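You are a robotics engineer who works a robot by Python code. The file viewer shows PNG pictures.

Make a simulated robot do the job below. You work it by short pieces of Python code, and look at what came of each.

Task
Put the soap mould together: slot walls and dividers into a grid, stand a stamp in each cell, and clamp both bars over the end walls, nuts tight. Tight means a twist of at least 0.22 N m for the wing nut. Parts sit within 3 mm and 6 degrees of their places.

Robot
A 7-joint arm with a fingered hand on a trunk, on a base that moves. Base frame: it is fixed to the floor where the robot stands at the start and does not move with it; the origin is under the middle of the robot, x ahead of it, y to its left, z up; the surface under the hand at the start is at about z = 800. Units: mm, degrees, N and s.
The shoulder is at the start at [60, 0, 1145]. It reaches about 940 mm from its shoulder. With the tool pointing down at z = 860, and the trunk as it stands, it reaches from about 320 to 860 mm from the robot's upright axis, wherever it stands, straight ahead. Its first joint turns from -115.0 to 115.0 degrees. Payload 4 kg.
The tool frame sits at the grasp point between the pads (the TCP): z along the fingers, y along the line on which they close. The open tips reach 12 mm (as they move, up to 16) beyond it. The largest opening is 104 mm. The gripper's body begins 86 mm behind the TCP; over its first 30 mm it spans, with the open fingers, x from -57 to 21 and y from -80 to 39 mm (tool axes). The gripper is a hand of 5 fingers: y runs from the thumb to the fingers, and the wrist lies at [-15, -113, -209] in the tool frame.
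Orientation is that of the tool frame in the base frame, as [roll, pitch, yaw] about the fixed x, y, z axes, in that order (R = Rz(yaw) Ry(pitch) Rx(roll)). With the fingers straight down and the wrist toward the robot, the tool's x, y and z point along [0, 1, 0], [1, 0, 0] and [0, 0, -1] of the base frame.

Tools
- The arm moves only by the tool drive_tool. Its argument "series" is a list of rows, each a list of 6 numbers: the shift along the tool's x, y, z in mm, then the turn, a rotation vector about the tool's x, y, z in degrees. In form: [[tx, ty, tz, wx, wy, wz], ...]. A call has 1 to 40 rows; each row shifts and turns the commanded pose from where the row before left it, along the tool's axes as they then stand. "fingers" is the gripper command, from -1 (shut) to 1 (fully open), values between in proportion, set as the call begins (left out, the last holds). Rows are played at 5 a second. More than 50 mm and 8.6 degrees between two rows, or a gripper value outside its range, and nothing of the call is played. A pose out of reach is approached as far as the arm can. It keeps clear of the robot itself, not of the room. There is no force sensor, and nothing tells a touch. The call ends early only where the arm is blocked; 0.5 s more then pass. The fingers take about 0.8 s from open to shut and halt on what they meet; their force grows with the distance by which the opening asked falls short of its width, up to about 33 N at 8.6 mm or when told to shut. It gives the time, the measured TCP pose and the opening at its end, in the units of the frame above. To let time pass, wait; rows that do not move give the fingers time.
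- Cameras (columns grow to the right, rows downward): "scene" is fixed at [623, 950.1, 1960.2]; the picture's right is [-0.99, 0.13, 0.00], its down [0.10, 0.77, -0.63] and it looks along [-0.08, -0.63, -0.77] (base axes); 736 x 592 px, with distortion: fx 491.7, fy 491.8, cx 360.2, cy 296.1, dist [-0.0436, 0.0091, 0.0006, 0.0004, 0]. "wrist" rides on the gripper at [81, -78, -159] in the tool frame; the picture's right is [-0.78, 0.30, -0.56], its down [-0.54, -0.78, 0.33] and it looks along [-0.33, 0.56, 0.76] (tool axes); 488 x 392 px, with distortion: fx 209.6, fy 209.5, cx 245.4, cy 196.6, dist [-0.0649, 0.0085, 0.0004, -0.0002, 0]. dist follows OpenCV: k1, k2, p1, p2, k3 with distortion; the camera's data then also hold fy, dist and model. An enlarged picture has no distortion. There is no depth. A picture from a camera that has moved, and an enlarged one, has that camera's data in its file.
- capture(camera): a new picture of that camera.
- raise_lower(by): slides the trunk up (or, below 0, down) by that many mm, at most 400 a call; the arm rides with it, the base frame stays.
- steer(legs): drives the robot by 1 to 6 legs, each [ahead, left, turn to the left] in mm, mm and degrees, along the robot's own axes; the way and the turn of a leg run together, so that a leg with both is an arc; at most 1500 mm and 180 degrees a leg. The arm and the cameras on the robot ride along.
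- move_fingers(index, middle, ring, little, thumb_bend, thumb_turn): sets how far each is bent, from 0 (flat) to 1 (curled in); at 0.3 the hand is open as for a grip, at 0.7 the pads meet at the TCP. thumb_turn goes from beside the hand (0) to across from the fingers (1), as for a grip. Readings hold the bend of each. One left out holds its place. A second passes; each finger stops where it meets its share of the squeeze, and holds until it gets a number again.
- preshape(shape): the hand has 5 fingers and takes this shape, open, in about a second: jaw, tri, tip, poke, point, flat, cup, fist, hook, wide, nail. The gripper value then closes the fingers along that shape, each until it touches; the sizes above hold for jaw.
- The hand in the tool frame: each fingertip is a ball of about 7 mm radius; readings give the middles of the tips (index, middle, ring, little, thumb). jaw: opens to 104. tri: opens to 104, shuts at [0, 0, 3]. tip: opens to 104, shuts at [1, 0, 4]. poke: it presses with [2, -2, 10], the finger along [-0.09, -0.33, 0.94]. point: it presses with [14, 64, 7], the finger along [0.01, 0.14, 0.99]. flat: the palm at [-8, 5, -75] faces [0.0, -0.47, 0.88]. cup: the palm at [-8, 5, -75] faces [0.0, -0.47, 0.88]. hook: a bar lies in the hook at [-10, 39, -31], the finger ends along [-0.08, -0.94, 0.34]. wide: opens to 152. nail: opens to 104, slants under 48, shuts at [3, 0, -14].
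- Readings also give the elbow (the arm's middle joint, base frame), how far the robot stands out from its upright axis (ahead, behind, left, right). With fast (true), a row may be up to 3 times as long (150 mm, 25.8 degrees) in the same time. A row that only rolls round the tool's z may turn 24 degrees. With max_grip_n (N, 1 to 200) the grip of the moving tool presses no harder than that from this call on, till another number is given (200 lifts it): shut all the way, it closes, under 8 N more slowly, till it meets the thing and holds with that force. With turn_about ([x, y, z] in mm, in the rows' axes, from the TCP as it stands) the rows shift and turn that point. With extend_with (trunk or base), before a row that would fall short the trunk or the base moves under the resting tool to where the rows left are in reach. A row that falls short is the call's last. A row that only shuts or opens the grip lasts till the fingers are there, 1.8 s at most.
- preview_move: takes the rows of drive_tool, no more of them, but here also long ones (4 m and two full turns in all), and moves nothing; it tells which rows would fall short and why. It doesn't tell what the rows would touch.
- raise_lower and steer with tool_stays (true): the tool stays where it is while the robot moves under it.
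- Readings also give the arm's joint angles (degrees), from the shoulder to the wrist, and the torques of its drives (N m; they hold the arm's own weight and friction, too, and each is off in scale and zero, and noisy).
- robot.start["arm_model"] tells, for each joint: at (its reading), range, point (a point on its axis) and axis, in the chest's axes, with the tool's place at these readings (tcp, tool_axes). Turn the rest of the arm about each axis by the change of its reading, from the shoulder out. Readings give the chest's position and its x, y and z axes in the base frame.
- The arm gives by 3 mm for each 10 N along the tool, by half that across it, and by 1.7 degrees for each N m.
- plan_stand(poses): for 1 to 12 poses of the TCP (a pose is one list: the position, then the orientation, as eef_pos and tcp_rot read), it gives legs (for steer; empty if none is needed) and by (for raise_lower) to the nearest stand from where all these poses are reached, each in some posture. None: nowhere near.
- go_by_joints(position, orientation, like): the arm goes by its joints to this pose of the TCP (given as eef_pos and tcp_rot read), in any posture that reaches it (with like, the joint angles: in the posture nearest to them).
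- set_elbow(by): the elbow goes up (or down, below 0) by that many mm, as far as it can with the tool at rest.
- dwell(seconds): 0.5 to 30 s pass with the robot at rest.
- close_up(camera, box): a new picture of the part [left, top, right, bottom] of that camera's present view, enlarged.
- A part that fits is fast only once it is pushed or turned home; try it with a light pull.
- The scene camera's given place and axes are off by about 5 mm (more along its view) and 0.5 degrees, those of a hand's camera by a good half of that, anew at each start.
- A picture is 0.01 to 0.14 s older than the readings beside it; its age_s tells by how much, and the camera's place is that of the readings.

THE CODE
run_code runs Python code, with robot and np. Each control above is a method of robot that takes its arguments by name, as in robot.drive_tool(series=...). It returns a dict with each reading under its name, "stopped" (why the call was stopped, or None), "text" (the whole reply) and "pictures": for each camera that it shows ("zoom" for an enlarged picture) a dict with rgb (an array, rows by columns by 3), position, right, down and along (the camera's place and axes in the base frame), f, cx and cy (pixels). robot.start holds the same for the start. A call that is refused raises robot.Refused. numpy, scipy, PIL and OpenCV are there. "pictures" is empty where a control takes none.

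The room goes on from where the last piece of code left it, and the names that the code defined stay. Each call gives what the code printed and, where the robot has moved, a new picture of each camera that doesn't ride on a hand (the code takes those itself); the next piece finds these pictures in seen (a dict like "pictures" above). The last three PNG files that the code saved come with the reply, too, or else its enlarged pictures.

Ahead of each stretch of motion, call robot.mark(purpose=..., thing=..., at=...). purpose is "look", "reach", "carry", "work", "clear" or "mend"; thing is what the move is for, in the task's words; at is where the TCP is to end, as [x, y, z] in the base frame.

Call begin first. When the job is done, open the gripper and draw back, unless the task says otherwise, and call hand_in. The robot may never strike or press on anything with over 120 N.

Request:
begin()

```text
The code runs in /workdir/runs/start0.
t: 0.0
eef_pos: [70.6, 326.2, 1063.2]
tcp_rot: [-180.0, 0.0, 90.0]
opening: 103.6
shape: jaw
bend: [0.3, 0.3, 0.3, 0.3, 0.3, 0.97]
fingertips: [[5.6, 58.0, 3.3], [-11.2, 58.6, 4.5], [-27.9, 58.8, -0.1], [-43.1, 56.7, -19.4], [0.5, -58.7, 1.5]]
joint angles: [-69.2, 10.9, 42.5, 120.1, 136.8, -74.1, -47.1]
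joint torques: [-0.28, -6.7, 0.39, -6.13, -0.42, -0.71, 0.01]
elbow: [82.1, 61.7, 1486.4]
trunk travel left (down, up): [-725.0, 265.0]
robot x, y, heading: [-0.0, -1.4, 0.2]
stands out: [276.0, 276.0, 365.0, 276.0]
chest position: [-1.2, 2.6, 1144.6]
chest axes: [[1.0, 0.0, 0.0001], [0.0, 1.0, -0.0015], [-0.0001, 0.0015, 1.0]]
at 0 s; pictures: scene
```

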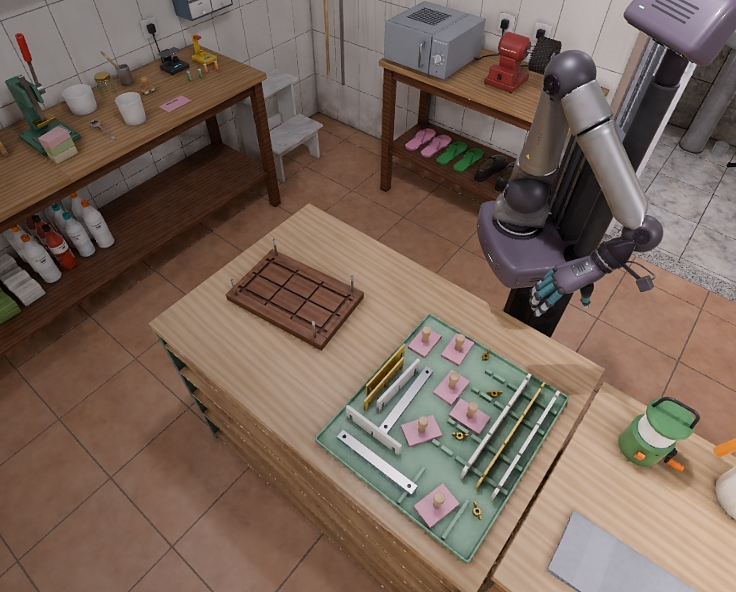

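```python
import numpy as np, json
from PIL import Image
print(robot.start.keys())
print(robot.start['arm_model'])
for k,v in robot.start['pictures'].items():
    print(k,{a:b for a,b in v.items() if a!='rgb'})
def save(p,name):
    Image.fromarray(p['rgb']).save(name)
r=robot.close_up(camera='scene',box=[215,225,375,355]); zb=r['pictures']['zoom']; save(zb,'zb.png')
print({a:b for a,b in zb.items() if a!='rgb'}, zb['rgb'].shape)
r=robot.close_up(camera='scene',box=[305,305,585,565]); zt=r['pictures']['zoom']; save(zt,'zt.png')
r=robot.capture(camera='wrist'); w=r['pictures']['wrist']; save(w,'w.png')
print({a:b for a,b in w.items() if a!='rgb'})
```

```text
dict_keys(['stopped', 'text', 't', 'eef_pos', 'tcp_rot', 'opening', 'shape', 'bend', 'fingertips', 'joint angles', 'joint torques', 'elbow', 'trunk travel left (down, up)', 'robot x, y, heading', 'stands out', 'chest position', 'chest axes', 'pictures', 'arm_model'])
{'at': [-69.19, 10.86, 42.5, 120.09, 136.8, -74.05, -47.13], 'range': [[-112.0, 112.0], [-18.0, 155.0], [-147.0, 147.0], [2.0, 152.0], [-164.0, 164.0], [-115.0, 115.0], [-172.0, 172.0]], 'point': [[60.1, -1.6, -99.9], [60.1, -1.7, 0.1], [67.1, 16.6, 103.3], [83.6, 59.4, 343.9], [43.5, 138.5, 275.5], [-41.5, 306.5, 129.9], [0.6, 306.6, 74.0]], 'axis': [[-0.0001, 0.0015, -1.0], [-0.9347, 0.3553, 0.0006], [0.067, 0.1746, 0.9824], [-0.9249, -0.3583, 0.1268], [-0.3574, 0.706, -0.6114], [0.5855, 0.6794, 0.4423], [0.6015, 0.0017, -0.7989]], 'slides': [False, False, False, False, False, False, False], 'tcp': [71.9, 321.9, -79.3], 'tool_axes': [[0.0, 1.0, 0.0022], [1.0, 0.0, -0.0004], [-0.0004, 0.0022, -1.0]]}
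scene {'position': array([ 623. ,  950.1, 1960.2]), 'right': array([-0.991 ,  0.1339,  0.    ]), 'down': array([ 0.1036,  0.7666, -0.6337]), 'along': array([-0.0849, -0.628 , -0.7736]), 'f': 491.7, 'cx': 360.2, 'cy': 296.1, 'fy': 491.8, 'dist': array([-0.0436,  0.0091,  0.0006,  0.0004,  0.    ]), 'model': 'radial', 'age_s': 0.034}
wrist {'position': array([  -7. ,  406.5, 1224. ]), 'right': array([ 0.2963, -0.7755,  0.5574]), 'down': array([-0.7767, -0.5353, -0.3319]), 'along': array([ 0.5558, -0.3346, -0.761 ]), 'f': 209.6, 'cx': 245.4, 'cy': 196.6, 'fy': 209.5, 'dist': array([-0.0649,  0.0085,  0.0004, -0.0002,  0.    ]), 'model': 'radial', 'age_s': 0.04}
{'position': array([ 623. ,  950.1, 1960.2]), 'right': array([-0.991 ,  0.1339,  0.    ]), 'down': array([ 0.1036,  0.7666, -0.6337]), 'along': array([-0.0849, -0.628 , -0.7736]), 'f': 2217.4, 'cx': 663.7, 'cy': 322.1, 'age_s': 0.034} (589, 736, 3)
{'position': array([  -7. ,  406.5, 1224. ]), 'right': array([ 0.2963, -0.7755,  0.5574]), 'down': array([-0.7767, -0.5353, -0.3319]), 'along': array([ 0.5558, -0.3346, -0.761 ]), 'f': 209.6, 'cx': 245.4, 'cy': 196.6, 'fy': 209.5, 'dist': array([-0.0649,  0.0085,  0.0004, -0.0002,  0.    ]), 'model': 'radial', 'age_s': 0.04}
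at 0 s; pictures: zb.png, zt.png, w.png
```

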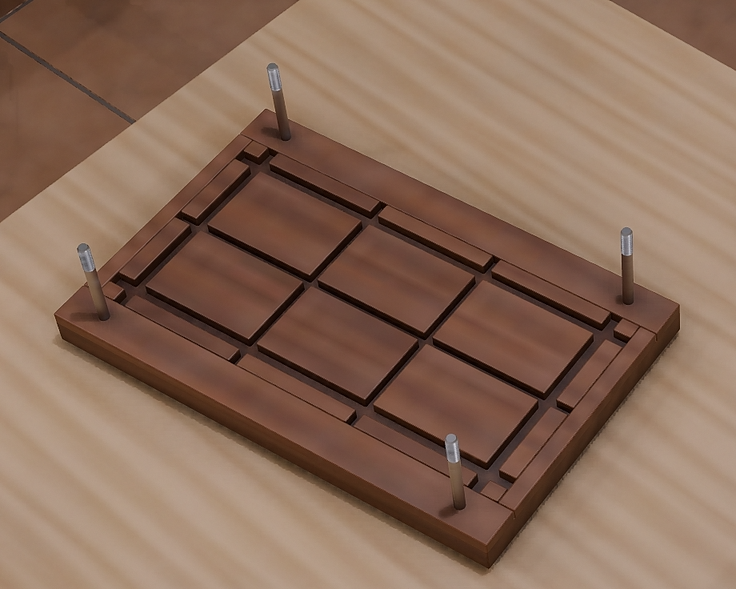

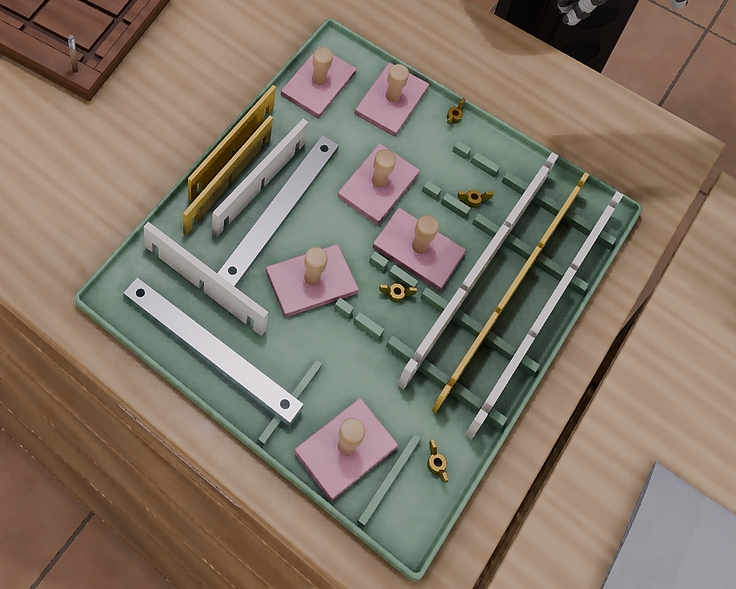

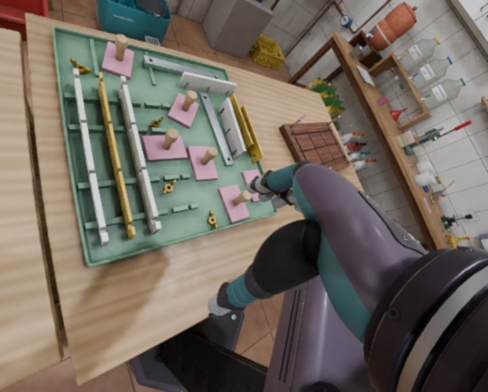

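```python
import cv2
Z={}
def zoom(name,box,cam='scene'):
    r=robot.close_up(camera=cam,box=box); Z[name]=r['pictures']['zoom']; save(Z[name],name+'.png'); return Z[name]
zoom('t1',[330,335,450,465])
zoom('t2',[450,355,575,505])
zoom('t3',[395,310,515,450])
for k in Z: print(k,Z[k]['rgb'].shape,Z[k]['f'],Z[k]['cx'],Z[k]['cy'])
```

```text
t1 (589, 736, 3) 2210.2 233.1 -174.8
t2 (589, 736, 3) 1894.1 -225.1 -227.1
t3 (589, 736, 3) 2051.6 -30.1 -57.9
at 0 s; pictures: t1.png, t2.png, t3.png
```

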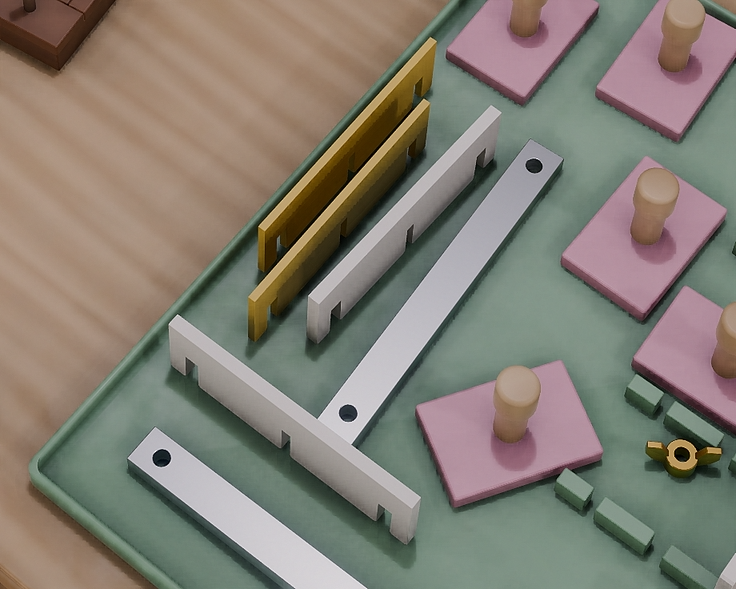

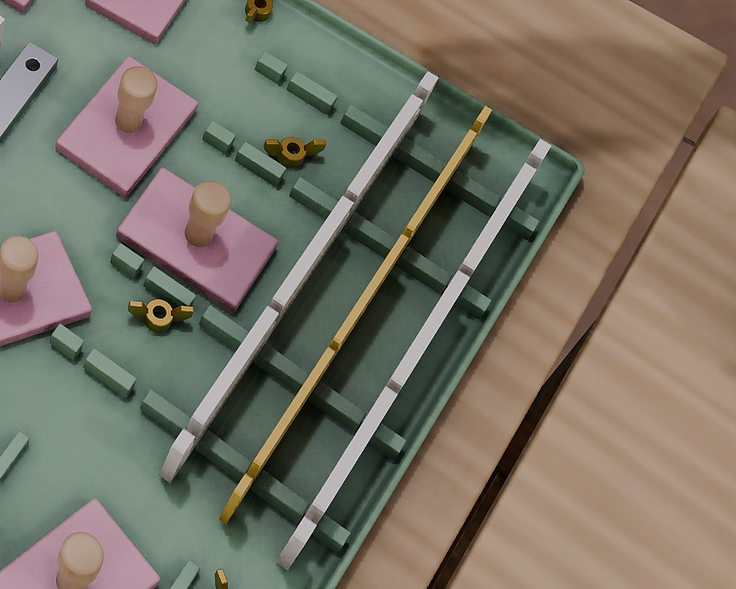

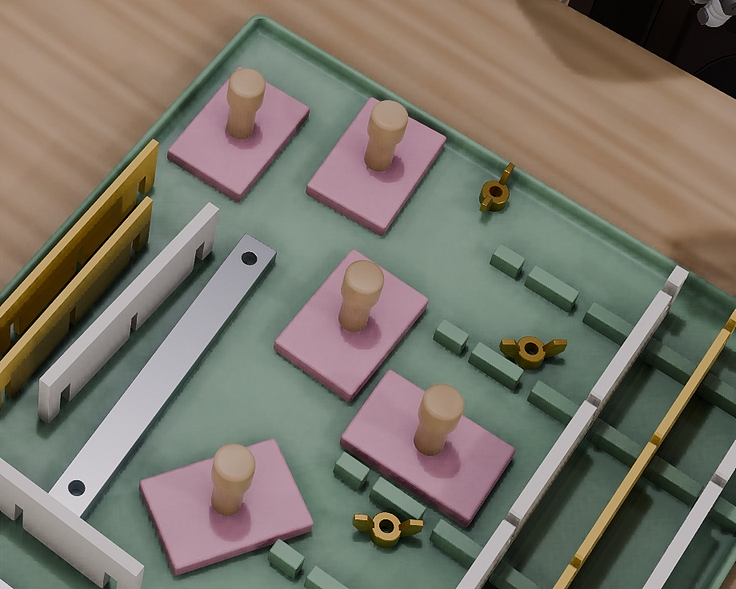

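```python
from scipy.spatial.transform import Rotation as Rot
np.set_printoptions(precision=1,suppress=True,linewidth=160)
def KD(p):
    K=np.array([[p['f'],0,p['cx']],[0,p.get('fy',p['f']),p['cy']],[0,0,1.]])
    return K,np.array(p.get('dist',np.zeros(5)),float)
def camR(p):
    M=np.array([p['right'],p['down'],p['along']],float)
    u,s,vt=np.linalg.svd(M); return u@vt
def ray(p,uv):
    K,D=KD(p)
    n=cv2.undistortPointsIter(np.array(uv,float).reshape(-1,1,2),K,D,None,None,(3,50,1e-9)).reshape(-1,2)
    d=np.c_[n,np.ones(len(n))]@camR(p)
    return d/np.linalg.norm(d,axis=1)[:,None]
def onz(p,uv,z):
    d=ray(p,uv); o=np.array(p['position'],float)
    t=(z-o[2])/d[:,2]
    return (o+d*t[:,None]).squeeze()
def proj(p,X):
    X=np.array(X,float).reshape(-1,3); K,D=KD(p)
    c=(X-np.array(p['position']))@camR(p).T
    x=c[:,0]/c[:,2]; y=c[:,1]/c[:,2]; r2=x*x+y*y
    rad=1+D[0]*r2+D[1]*r2**2+D[4]*r2**3
    xd=x*rad+2*D[2]*x*y+D[3]*(r2+2*x*x); yd=y*rad+D[2]*(r2+2*y*y)+2*D[3]*x*y
    return np.c_[K[0,0]*xd+K[0,2],K[1,1]*yd+K[1,2]]
def tri(obs):
    A=np.zeros((3,3));b=np.zeros(3)
    for p,uv in obs:
        d=ray(p,uv)[0]; M=np.eye(3)-np.outer(d,d); A+=M; b+=M@np.array(p['position'])
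    X=np.linalg.solve(A,b)
    return X,[np.linalg.norm(np.cross(X-np.array(p['position']),ray(p,uv)[0])) for p,uv in obs]
Z['zb']=zb;Z['zt']=zt;Z['w0']=w
print('table corners',onz(robot.start['pictures']['scene'],[[151,324],[309,204],[604,369],[478,591]],800))
print('tray',onz(zt,[[329,19],[640,207],[417,577],[77,299]],812))
print('base top',onz(zb,[[267,109],[680,305],[489,544],[55,314]],822))
print('base bottom',onz(zb,[[679,330],[489,568],[61,338]],800))
print('stud feet',onz(zb,[[284,137],[628,301],[459,506],[103,317]],822))
zoom('b1',[220,232,300,312]);zoom('b2',[295,268,370,350]);
zoom('w1',[30,20,300,270],'wrist');
```

```text
table corners [[1119.    30.7  800. ]
 [ 621.4 -442.8  800. ]
 [-133.1  354.   800. ]
 [ 360.   821.7  800. ]]
tray [[305.1 110.9 812. ]
 [  8.1 427.9 812. ]
 [369.4 766.3 812. ]
 [664.8 451.6 812. ]]
base top [[ 754.7 -208.8  822. ]
 [ 485.4   12.9  822. ]
 [ 627.9  186.1  822. ]
 [ 898.6  -35.   822. ]]
base bottom [[486.4  16.5 800. ]
 [629.4 189.1 800. ]
 [899.2 -32.3 800. ]]
stud feet [[ 743.3 -179.   822. ]
 [ 519.3    4.8  822. ]
 [ 643.9  155.5  822. ]
 [ 866.9  -28.2  822. ]]
at 0 s; pictures: b1.png, b2.png, w1.png
```

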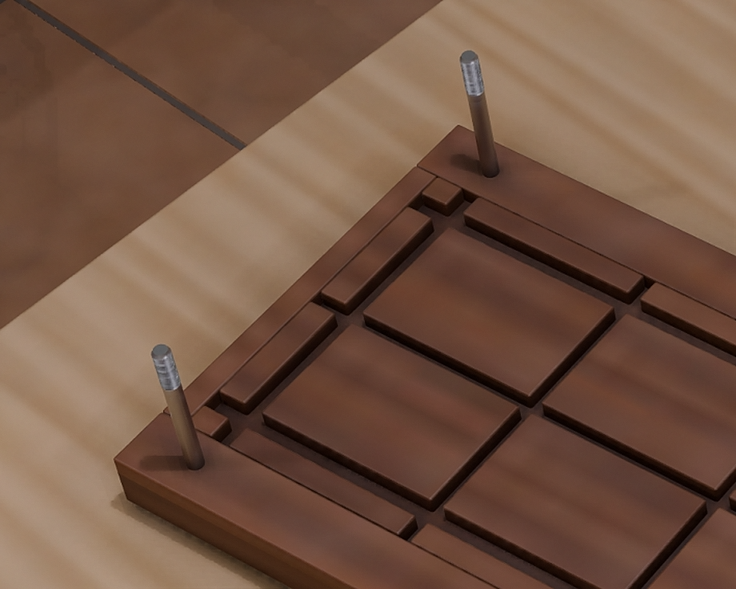

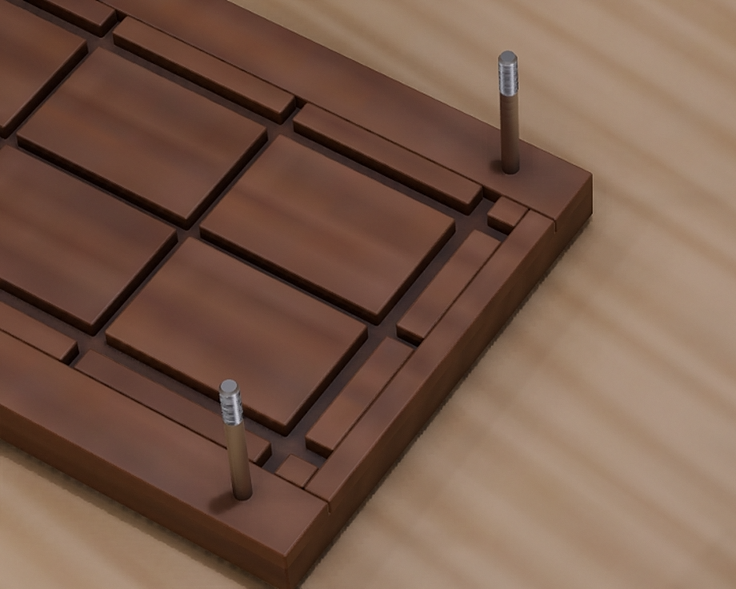

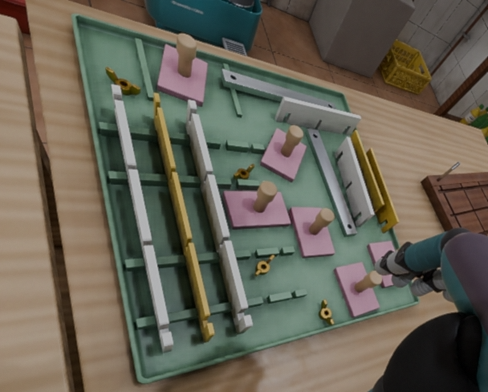

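```python
def ortho(p,c,ang,z,wmm,hmm,s=2.0):
    a=np.radians(ang); u=np.array([np.cos(a),np.sin(a)]); v=np.array([-np.sin(a),np.cos(a)])
    W,H=int(wmm*s),int(hmm*s)
    gx,gy=np.meshgrid((np.arange(W)-W/2)/s,-(np.arange(H)-H/2)/s)
    P=np.c_[c[0]+gx.ravel()*u[0]+gy.ravel()*v[0],c[1]+gx.ravel()*u[1]+gy.ravel()*v[1],np.full(W*H,z)]
    uv=proj(p,P).astype(np.float32)
    return cv2.remap(p['rgb'],uv[:,0].reshape(H,W),uv[:,1].reshape(H,W),cv2.INTER_CUBIC)
im=ortho(zb,(693.3,-11.7),-39.4,822,380,250,3); Image.fromarray(im).save('o.png')
zoom('l1',[455,410,535,500]); zoom('s1',[335,385,425,465]);
```

```text
at 0 s; pictures: o.png, l1.png, s1.png
```

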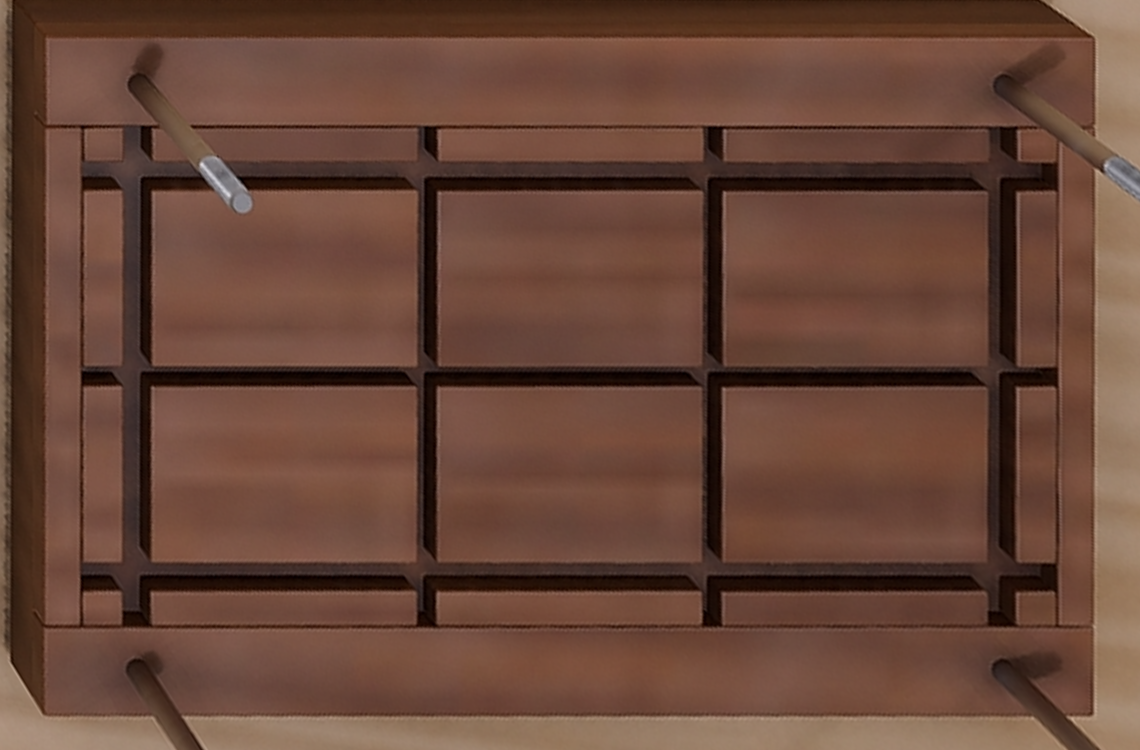

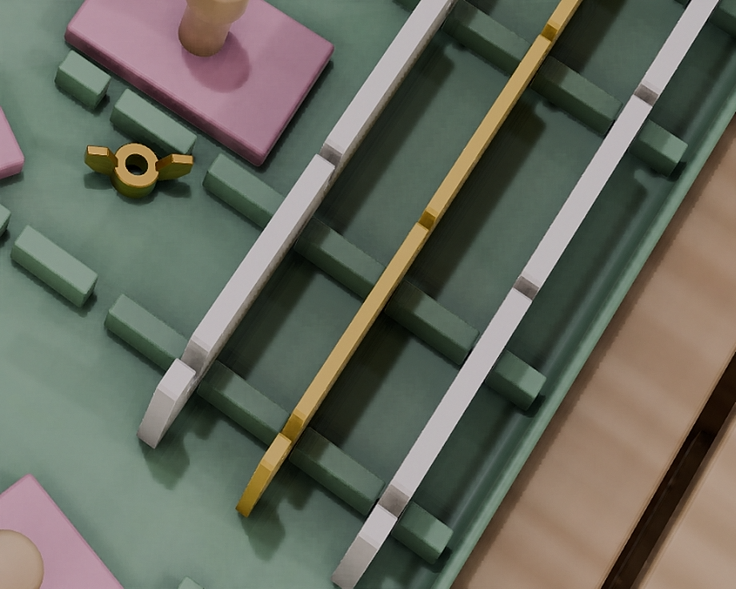

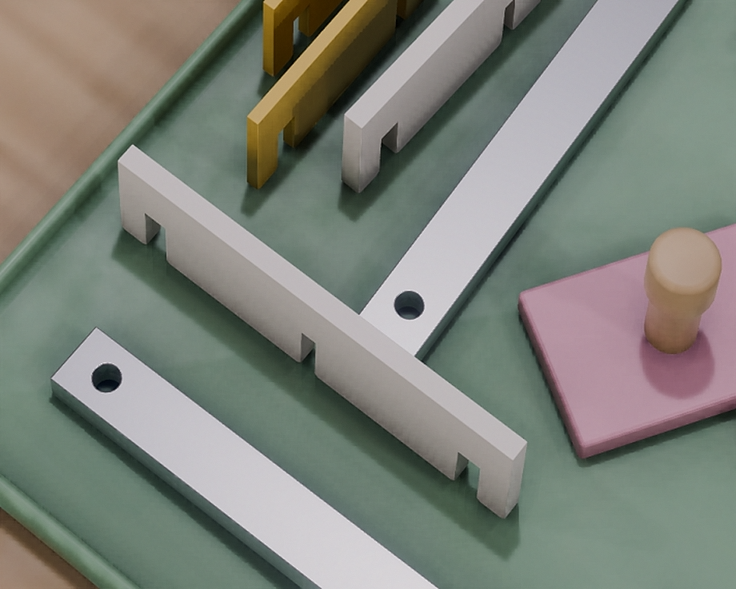

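```python
zoom('w2',[55,55,185,160],'wrist'); zoom('w3',[70,160,190,270],'wrist'); zoom('w4',[165,55,285,180],'wrist');
```

```text
at 0 s; pictures: w2.png, w3.png, w4.png
```

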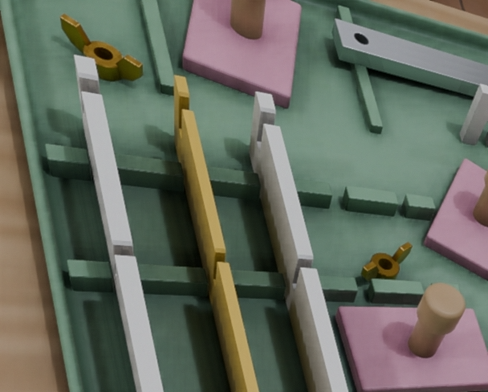

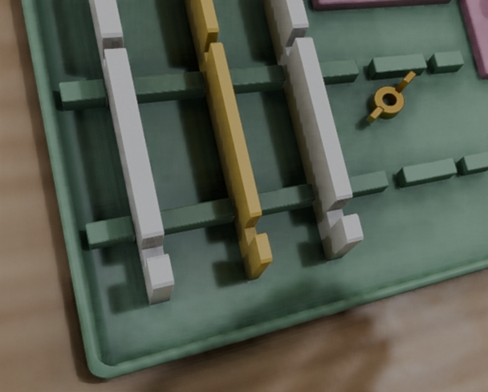

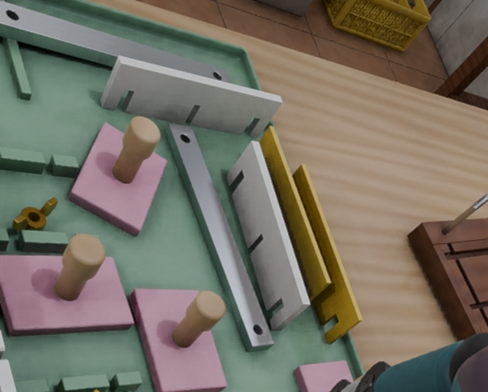

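```python
F={
'barA_h1':[('t1',(534,165)),('w4',(258,329))],
'barA_h2':[('s1',(409,305)),('w4',(185,138))],
'barB_h1':[('s1',(106,377)),('w4',(218,75))],
'barB_h2':[('zt',(285,404)),('w2',(361,39))],
'N1':[('t3',(495,191)),('w1',(326,313))],
'N2':[('t3',(531,349)),('w3',(389,99))],
'N3':[('l1',(136,163)),('w2',(385,264))],
'N4':[('zt',(437,462)),('w2',(102,53))],
'knobC':[('t3',(363,277)),('w4',(209,305))],
'knobD':[('t3',(441,402)),('w4',(86,251))],
'knobE':[('t3',(234,463)),('w4',(144,130))],
'W1top_a':[('s1',(527,441)),('w4',(122,62))],
'W1top_b':[('s1',(133,145)),('w4',(281,101))],
'W1bot_a':[('s1',(517,502)),('w4',(103,108))],
'L3end_near':[('t2',(543,145)),('w3',(158,270))],
'L3end_far':[('l1',(381,515)),('w2',(85,63))],
'L1end_near':[('t2',(429,78)),('w3',(349,227))],
'L1end_far':[('l1',(179,374)),('w2',(264,102))],
'traycorner':[('t2',(582,166)),('w3',(101,371))],
'stampE_c':[('s1',(520,295)),('w4',(166,163))],
'stampD_c':[('l1',(333,46)),('w2',(339,309))],
'basecorner':[('b2',(286,556)),('w4',(421,222))],
}
for k,v in F.items():
    X,e=tri([(Z[n],uv) for n,uv in v]); print(k,X,np.array(e))
```

```text
barA_h1 [356.3 309.1 821.8] [1.8 1.8]
barA_h2 [490.8 447.8 820.9] [2.1 2.1]
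barB_h1 [595.  460.  822.4] [2. 2.]
barB_h2 [462.2 600.2 828.4] [2.2 2.2]
N1 [185.7 280.8 819.9] [1.8 1.8]
N2 [197.5 394.7 820.6] [1.4 1.4]
N3 [315.5 494.1 820.1] [2.1 2.1]
N4 [322.1 672.9 819.4] [2.3 2.3]
knobC [302.4 360.5 871.5] [2.5 2.5]
knobD [277.9 446.3 870.5] [2.6 2.6]
knobE [405.3 467.8 871.6] [2.5 2.5]
W1top_a [465.7 514.9 859.5] [1.8 1.8]
W1top_b [577.5 397.2 859.2] [2.9 2.9]
W1bot_a [465.7 514.8 809.5] [1.7 1.7]
L3end_near [ 52.4 434.6 863.4] [1.6 1.6]
L3end_far [276.2 644.4 861.8] [2.4 2.4]
L1end_near [106.9 377.3 861.2] [2.5 2.5]
L1end_far [330.7 587.5 858.7] [2.5 2.5]
traycorner [ 12.3 432.5 822.2] [0.2 0.2]
stampE_c [452.5 447.7 817.5] [2. 2.]
stampD_c [239.8 481.7 864.3] [7.3 7.3]
basecorner [628.9 196.8 832.7] [2.7 2.7]
at 0 s; pictures: none, as the robot has not moved
```

```python
zoom('h1',[515,235,635,335]); zoom('s2',[355,340,435,415]);
print(onz(Z['t1'],[[259,227],[431,38],[249,297],[425,99],[308,295],[493,106]],859.5))
im=ortho(zt,(337,442),-46.8,859.5,560,560,2); Image.fromarray(im).save('o.png')
```

```text
[[526.8 346.9 859.5]
 [407.2 235.  859.5]
 [538.4 388.9 859.5]
 [418.8 276.6 859.5]
 [506.1 392.  859.5]
 [380.4 286.6 859.5]]
at 0 s; pictures: h1.png, s2.png, o.png
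```

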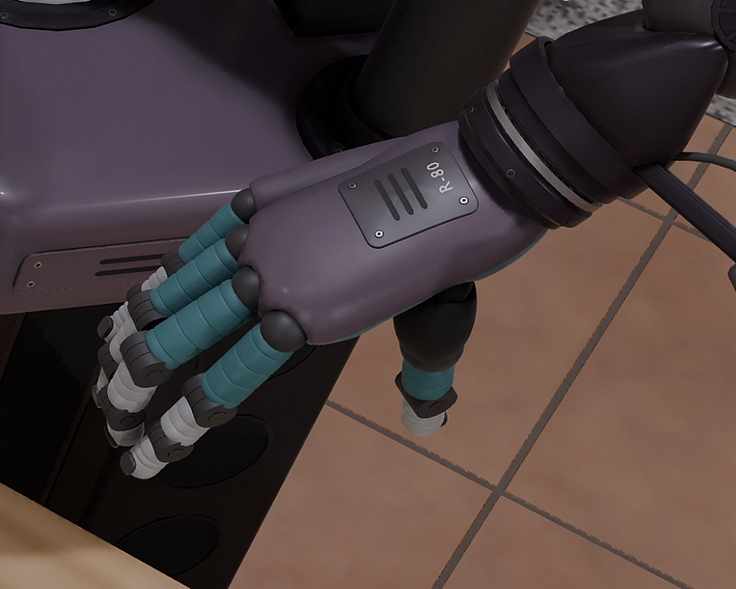

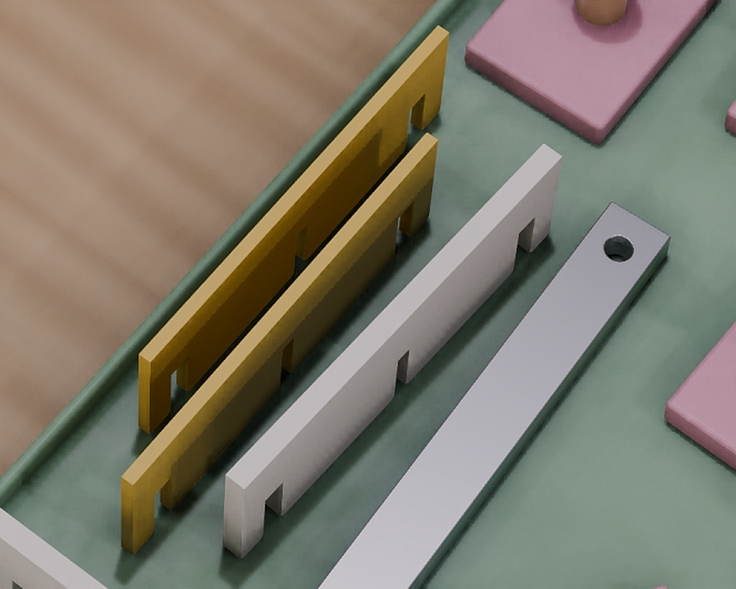

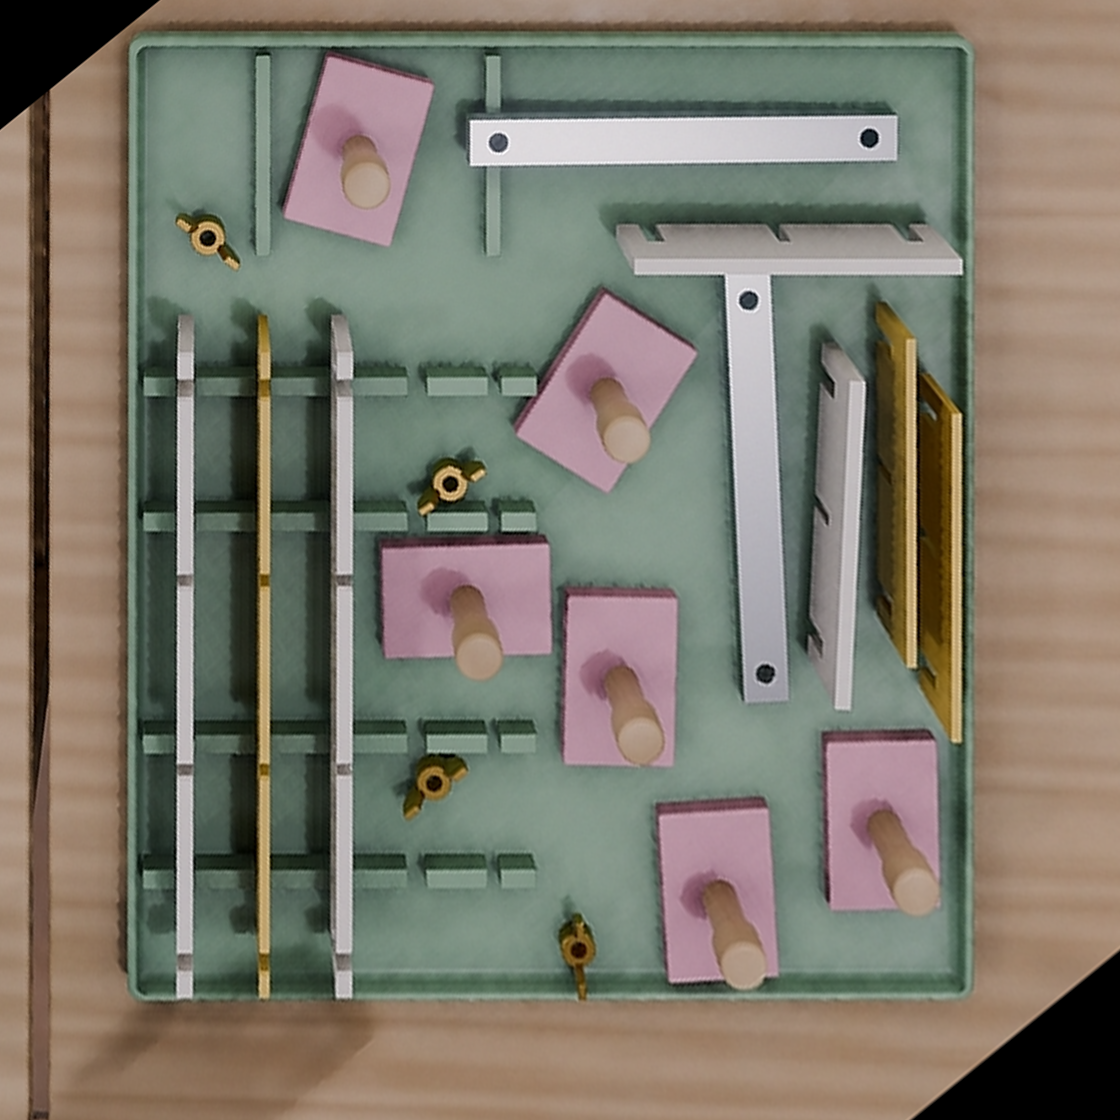

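```python
import time
from scipy.optimize import least_squares
AM=robot.start['arm_model']; Q0=np.array(AM['at']); PT=np.array(AM['point']); AX=np.array(AM['axis']); AX/=np.linalg.norm(AX,axis=1)[:,None]
RNG=np.array(AM['range'])
def orth(M):
    u,s,vt=np.linalg.svd(M); return u@vt
TR0=orth(np.array(AM['tool_axes']).T); TP0=np.array(AM['tcp'])
ST=dict(robot.start)
def fk(q,chest=None):
    R=np.eye(3);t=np.zeros(3);pts=[]
    for i in range(7):
        pts.append(R@PT[i]+t)
        Ri=Rot.from_rotvec(AX[i]*np.radians(q[i]-Q0[i])).as_matrix()
        t=R@(PT[i]-Ri@PT[i])+t; R=R@Ri
    cp,cR=chest if chest is not None else (np.array(ST['chest position']),np.array(ST['chest axes']).T)
    return cR@(R@TP0+t)+cp,cR@R@TR0,np.array(pts)@cR.T+cp
def Rdown(yd):
    a=np.radians(yd); y=np.array([np.cos(a),np.sin(a),0]); z=np.array([0,0,-1.]); return np.c_[np.cross(y,z),y,z]
def ik(p,R,q0,j3=0,w3=0.05,chest=None):
    def f(q):
        a,b,_=fk(q,chest); return np.r_[a-p,Rot.from_matrix(b@R.T).as_rotvec()*300,w3*(q[2]-j3)]
    s=least_squares(f,q0); return s.x,np.linalg.norm(s.fun[:6])
for nm,p,yd in [('L3',(164,540,850),133),('Llong',(693,-12,855),50.6),('short_t',(450,335,850),-46.8),('short_t2',(450,335,850),133),('short_m',(804,-103,855),-39.4),('short_m2',(582,79,855),-39.4),('short_m3',(582,79,855),140.6),('W1',(521,456,850),43.2)]:
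    az=np.degrees(np.arctan2(p[1],p[0]-60))
    q,e=ik(np.array(p),Rdown(yd),np.array([-az,30,0,90,0,40,90.]))
    print(nm,q,round(e,1))
def cur():
    return np.array(ST['eef_pos'],float),Rot.from_euler('xyz',ST['tcp_rot'],degrees=True).as_matrix()
CMD=list(cur())
def rows_from(poses,start=None):
    p,R=start if start is not None else CMD; rows=[]
    for p2,R2 in poses:
        rows.append(list(map(float,np.r_[R.T@(p2-p),np.degrees(Rot.from_matrix(R.T@R2).as_rotvec())]))); p,R=p2,R2
    return rows
pr=robot.preview_move(series=rows_from([(CMD[0]+(np.array([164,540,960])-CMD[0])*s,Rdown(133*s)) for s in np.linspace(0,1,19)[1:]]))
print(pr['text'])
```

```text
L3 [ -67.5   56.6   -0.    86.    62.4   38.2 -116.7] 0.0
Llong [ 10.8  65.2  -0.   65.3  51.5  42.5 -98.6] 0.0
short_t [-53.3  56.8   0.   85.5 -46.   55.4 133.1] 0.0
short_t2 [ -28.6   61.    -0.    75.7   41.6   61.3 -130.9] 0.0
short_m [  3.8  76.3  -0.   41.7 -36.3  36.3  60.4] 0.0
short_m2 [-18.   50.7  -0.   98.9 -76.3  31.5 125.4] 0.0
short_m3 [ -1.6  70.8   0.   53.3  23.3  85.9 213. ] 0.0
W1 [-43.3  59.8  -0.   78.6  -0.4   4.6   0.5] 0.0
would fall short: row 16, 17, 18 (row 16: joint 7 at its end (1 is at the shoulder); short by 7.0 mm and 4.0 degrees; another posture of the arm reaches the last pose; with extend_with the robot looks for a place from which the rows are in reach)
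fingertips at the last pose, as now bent (base frame): [[121.0, 576.0, 959.0], [133.0, 589.0, 958.0], [145.0, 600.0, 962.0], [158.0, 609.0, 981.0], [205.0, 495.0, 960.0]]
at 0 s; pictures: scene
```

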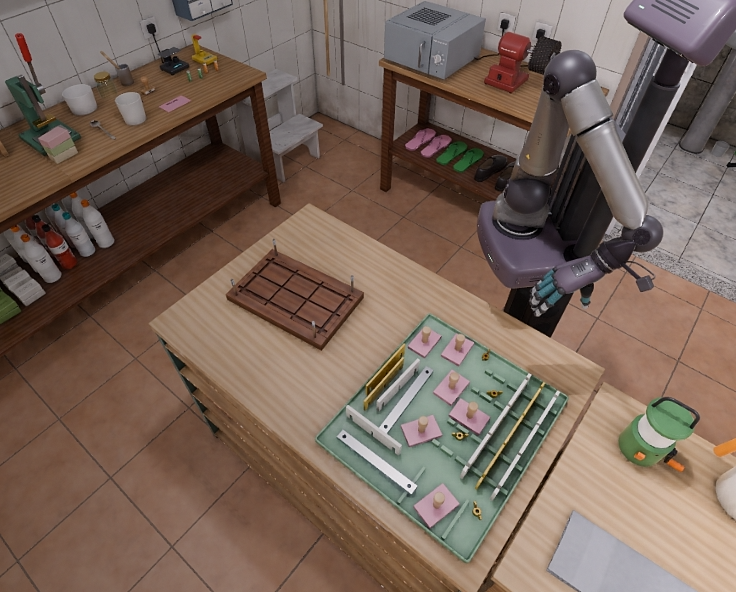

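```python
ph=np.array([166,541,965.])
q1,e=ik(ph,Rdown(133.2),np.array([-67.5,56.6,0,86,62,38,-116.]))
print(q1,e)
for s in np.linspace(0,1,11):
    p,R,pts=fk(Q0+(q1-Q0)*s); print(round(s,1),p,R[:,2].round(2)*10,'wrist',pts[5],'cam',p+R@[81,-78,-159])
r=robot.capture(camera='wrist'); print(r['text']); print(r['pictures']['wrist']['position'])
print(Rot.from_matrix(Rdown(133.2)).as_euler('xyz',degrees=True))
```

```text
[ -67.3   43.2    0.    87.    50.6   45.3 -101.3] 1.8168615625404325e-11
0.0 [  70.7  324.4 1064.8] [ -0.   0. -10.] wrist [ -42.7  309.3 1274. ] cam [  -7.2  405.3 1223.9]
0.1 [  77.3  393.6 1061.3] [-0.6  1.  -9.9] wrist [ -19.6  336.1 1271.5] cam [  -4.9  441.7 1231.2]
0.2 [  84.9  456.2 1062.5] [-1.   1.8 -9.8] wrist [   6.1  361.2 1266.5] cam [  -1.4  470.8 1236.5]
0.3 [  92.6  509.8 1065.4] [-1.3  2.4 -9.6] wrist [  33.9  384.  1259.3] cam [   3.7  491.7 1237.8]
0.4 [  99.7  552.6 1066.9] [-1.4  2.7 -9.5] wrist [  63.4  404.4 1250.2] cam [  10.9  504.1 1233.3]
0.5 [ 106.2  583.4 1064.2] [-1.4  2.8 -9.5] wrist [  94.3  422.1 1239.4] cam [  21.4  508.  1222.5]
0.6 [ 112.5  601.5 1055.4] [-1.3  2.6 -9.6] wrist [ 126.1  436.9 1227.4] cam [  36.5  503.9 1205.8]
0.7 [ 120.   606.2 1039.5] [-1.1  2.3 -9.7] wrist [ 158.4  448.9 1214.5] cam [  57.5  492.5 1184.7]
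0.8 [ 130.4  597.6 1017.4] [-0.8  1.7 -9.8] wrist [ 190.8  458.  1201.1] cam [  85.2  475.1 1161.9]
0.9 [145.3 575.5 991.4] [-0.5  1.  -9.9] wrist [ 223.   464.5 1187.5] cam [ 119.8  453.1 1140.7]
1.0 [166. 541. 965.] [  0.  -0. -10.] wrist [ 254.6  468.5 1174.2] cam [ 160.3  428.7 1124. ]
taken
[  -7.   406.5 1224. ]
[-180.     0.  -136.8]
at 0 s; pictures: none, as the robot has not moved
```

```python
SH={}
def mosaic(name,cam,box=None,zf=None):
    W,H=(736,592) if cam=='scene' else (488,392)
    if zf is None: zf=6 if cam=='scene' else 3
    if box is None: box=[0,0,W,H]
    box=[max(0,box[0]),max(0,box[1]),min(W,box[2]),min(H,box[3])]
    tw,th=W/zf,H/zf
    nx=max(1,int(np.ceil((box[2]-box[0]-tw*.08)/(tw*.92)))); ny=max(1,int(np.ceil((box[3]-box[1]-th*.08)/(th*.92))))
    xs=np.linspace(box[0],box[2]-tw,nx) if nx>1 else [(box[0]+box[2]-tw)/2]
    ys=np.linspace(box[1],box[3]-th,ny) if ny>1 else [(box[1]+box[3]-th)/2]
    T=[]
    for y in ys:
        for x in xs:
            x=min(max(0,x),W-tw); y=min(max(0,y),H-th)
            T.append(robot.close_up(camera=cam,box=[int(round(x)),int(round(y)),int(round(x+tw)),int(round(y+th))])['pictures']['zoom'])
    f=(491.7 if cam=='scene' else 209.6)*zf
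    x0=min(-t['cx']/t['f'] for t in T); x1=max((t['rgb'].shape[1]-1-t['cx'])/t['f'] for t in T)
    y0=min(-t['cy']/t['f'] for t in T); y1=max((t['rgb'].shape[0]-1-t['cy'])/t['f'] for t in T)
    w_,h_=int((x1-x0)*f)+1,int((y1-y0)*f)+1; cx,cy=-x0*f,-y0*f
    acc=np.zeros((h_,w_,3),np.float32); wt=np.zeros((h_,w_),np.float32)
    for t in T:
        s=f/t['f']; M=np.array([[s,0,cx-s*t['cx']],[0,s,cy-s*t['cy']]])
        hh,ww=t['rgb'].shape[:2]
        m=np.minimum.outer(np.minimum(np.arange(hh),np.arange(hh)[::-1]),np.minimum(np.arange(ww),np.arange(ww)[::-1])).astype(np.float32)
        m=np.clip(m-1,0,40)
        mw=cv2.warpAffine(m,M,(w_,h_)); acc+=cv2.warpAffine(t['rgb'].astype(np.float32),M,(w_,h_),flags=cv2.INTER_CUBIC,borderMode=cv2.BORDER_REPLICATE)*mw[...,None]; wt+=mw
    t=T[len(T)//2]
    p=dict(rgb=np.clip(acc/np.maximum(wt,1e-6)[...,None],0,255).astype(np.uint8),valid=wt>1,f=f,cx=cx,cy=cy,cam=cam,name=name,
           pos0=np.mean([t['position'] for t in T],0),R0=orth(np.mean([camR(t) for t in T],0)),st={k:v for k,v in ST.items() if k not in('pictures','arm_model')},
           spread=np.ptp([t['position'] for t in T],axis=0))
    setcam(p); SH[name]=p; return p
CAL={'scene':np.zeros(6),'wrist':np.zeros(6)}
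def campose(p,cal=None,d=None):
    c=(CAL if cal is None else cal)[p['cam']]
    d=p.get('d',np.zeros(6)) if d is None else d
    R=Rot.from_rotvec(np.radians(c[3:]+d[3:])).as_matrix()@p['R0']
    return R,p['pos0']+p['R0'].T@(c[:3]+d[:3])
def setcam(p):
    R,C=campose(p); p['position']=C; p['right'],p['down'],p['along']=R
t0=time.time()
s0=mosaic('s0','scene',[205,225,600,570]); print(time.time()-t0,s0['rgb'].shape)
w0=mosaic('w0','wrist',[40,10,380,280],4); print(time.time()-t0,w0['rgb'].shape,w0['spread'])
save(w0,'w0.png')
```

```text
28.101853370666504 (2109, 2430, 3)
35.25492882728577 (1198, 1516, 3) [0. 0. 0.]
at 0 s; pictures: w0.png
```

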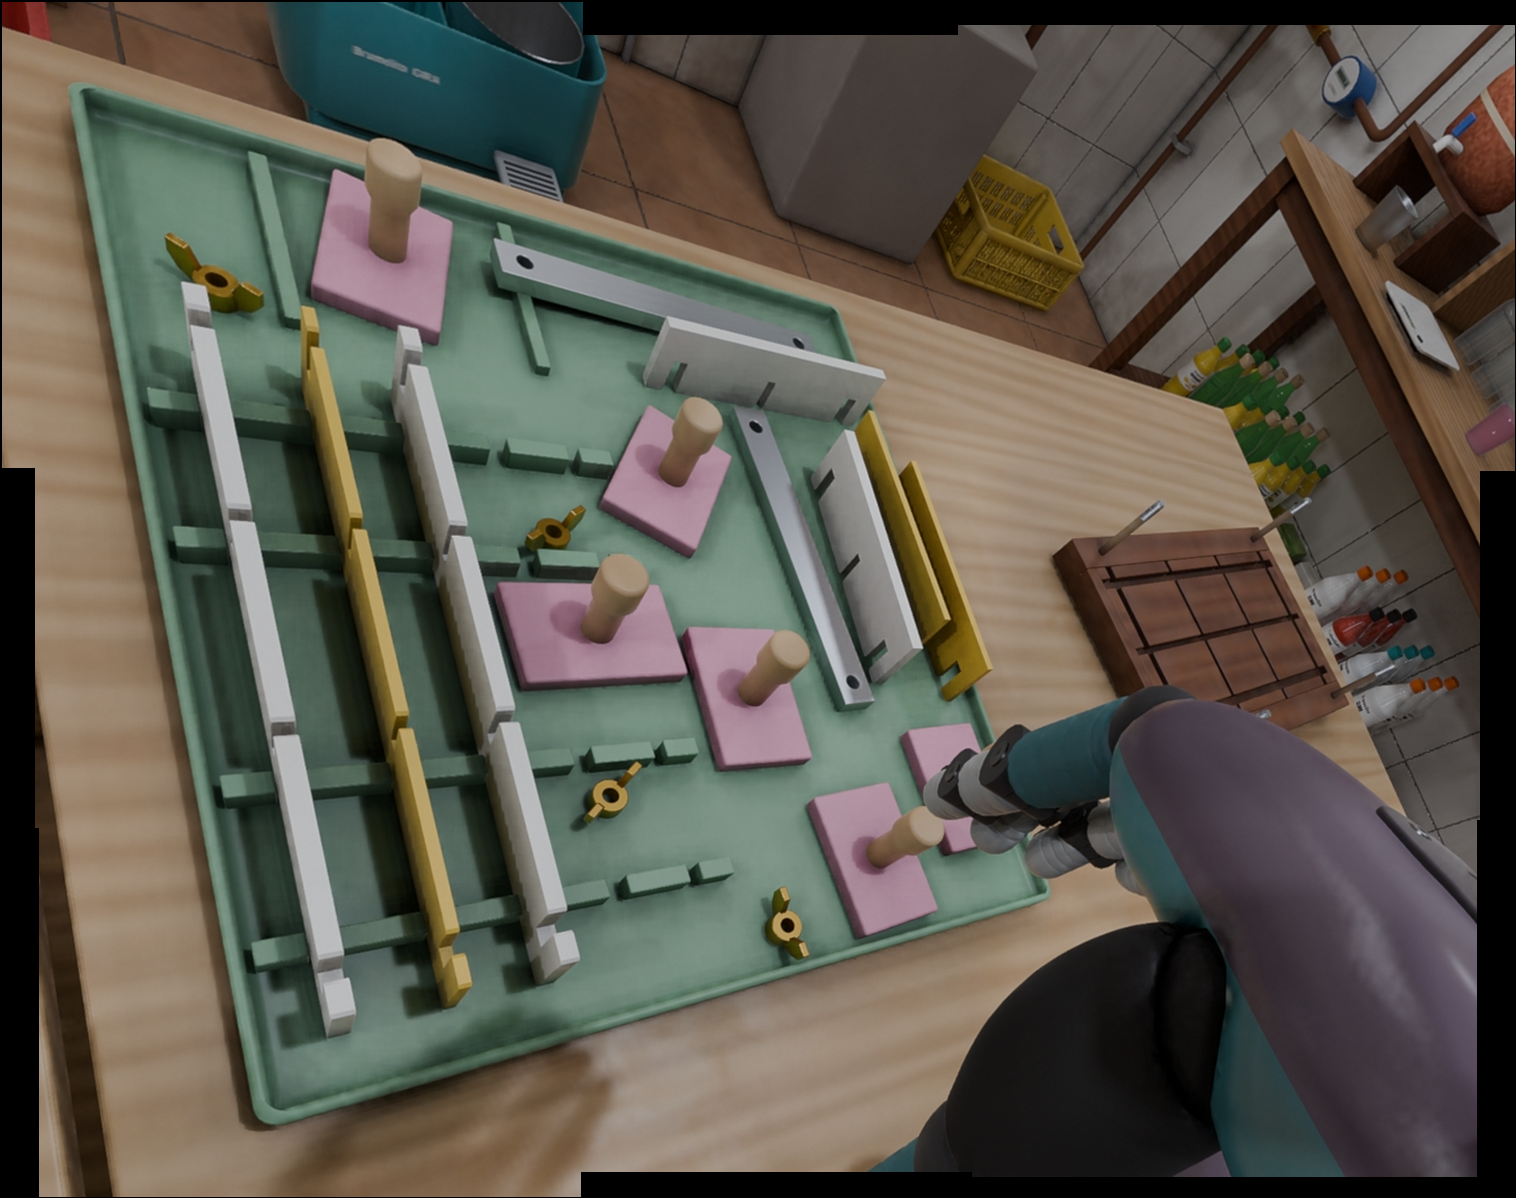

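```python
LOG=[]
def upd(r,show=True):
    for k,v in r.items():
        if k not in('pictures',): ST[k]=v
    LOG.append({k:v for k,v in r.items() if k!='pictures'})
    if show:
        p,R=cur(); yd=np.degrees(np.arctan2(R[1,1],R[0,1]))
        print('t',ST['t'],'pos',ST['eef_pos'],'rot',ST['tcp_rot'],'yd %.1f'%yd,'open',ST['opening'],'stopped',r.get('stopped'),'\n q',ST['joint angles'],'tau',ST['joint torques'],'\n tips',ST['fingertips'],'bend',ST['bend'])
    return r
robot.mark(purpose='reach',thing='first long wall',at=[166,541,848])
r=upd(robot.preshape(shape='tri'))
r=upd(robot.go_by_joints(position=list(map(float,ph)),orientation=[-180.,0.,-136.8],like=list(map(float,q1))))
print(r['text'])
CMD=[ph.copy(),Rdown(133.2)]
w1=mosaic('w1','wrist'); save(w1,'w1.png')
zoom('h1',[450,300,620,440]);
```

```text
t 0.9 pos [70.3, 326.2, 1062.8] rot [-180.0, 0.1, 90.0] yd -0.0 open 102.2 stopped None 
 q [-69.3, 11.0, 42.5, 120.0, 136.7, -74.1, -47.0] tau [-0.19, -6.68, 0.28, -6.35, -0.41, -0.65, -0.01] 
 tips [[8.3, 58.5, 2.9], [-9.6, 58.7, 3.3], [-24.8, -7.3, -50.9], [-36.1, -8.5, -55.4], [0.5, -58.7, 1.5]] bend [0.31, 0.3, 0.92, 0.92, 0.3, 0.97]
t 5.0 pos [166.3, 542.2, 965.5] rot [180.0, 0.0, -136.9] yd 133.1 open 102.2 stopped None 
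 q [-66.3, 42.8, 1.6, 87.5, 49.6, 44.5, -100.8] tau [-0.11, -15.88, 0.41, -6.54, 0.45, 0.11, -0.01] 
 tips [[8.3, 58.5, 2.9], [-9.6, 58.7, 3.3], [-24.4, -6.2, -54.9], [-36.0, -8.7, -60.8], [0.6, -60.6, 1.9]] bend [0.31, 0.3, 0.95, 0.96, 0.3, 0.97]
t: 5.0
eef_pos: [166.3, 542.2, 965.5]
tcp_rot: [180.0, 0.0, -136.9]
opening: 102.2
shape: tri
bend: [0.31, 0.3, 0.95, 0.96, 0.3, 0.97]
fingertips: [[8.3, 58.5, 2.9], [-9.6, 58.7, 3.3], [-24.4, -6.2, -54.9], [-36.0, -8.7, -60.8], [0.6, -60.6, 1.9]]
joint angles: [-66.3, 42.8, 1.6, 87.5, 49.6, 44.5, -100.8]
joint torques: [-0.11, -15.88, 0.41, -6.54, 0.45, 0.11, -0.01]
elbow: [157.6, 217.9, 1401.7]
trunk travel left (down, up): [-725.0, 265.0]
robot x, y, heading: [-0.0, -1.4, 0.2]
stands out: [318.0, 276.0, 609.0, 276.0]
chest position: [0.3, 2.0, 1145.8]
chest axes: [[1.0, 0.0, -0.0006], [0.0, 1.0, -0.0024], [0.0006, 0.0024, 1.0]]
at 5 s; pictures: scene, w1.png, h1.png
```

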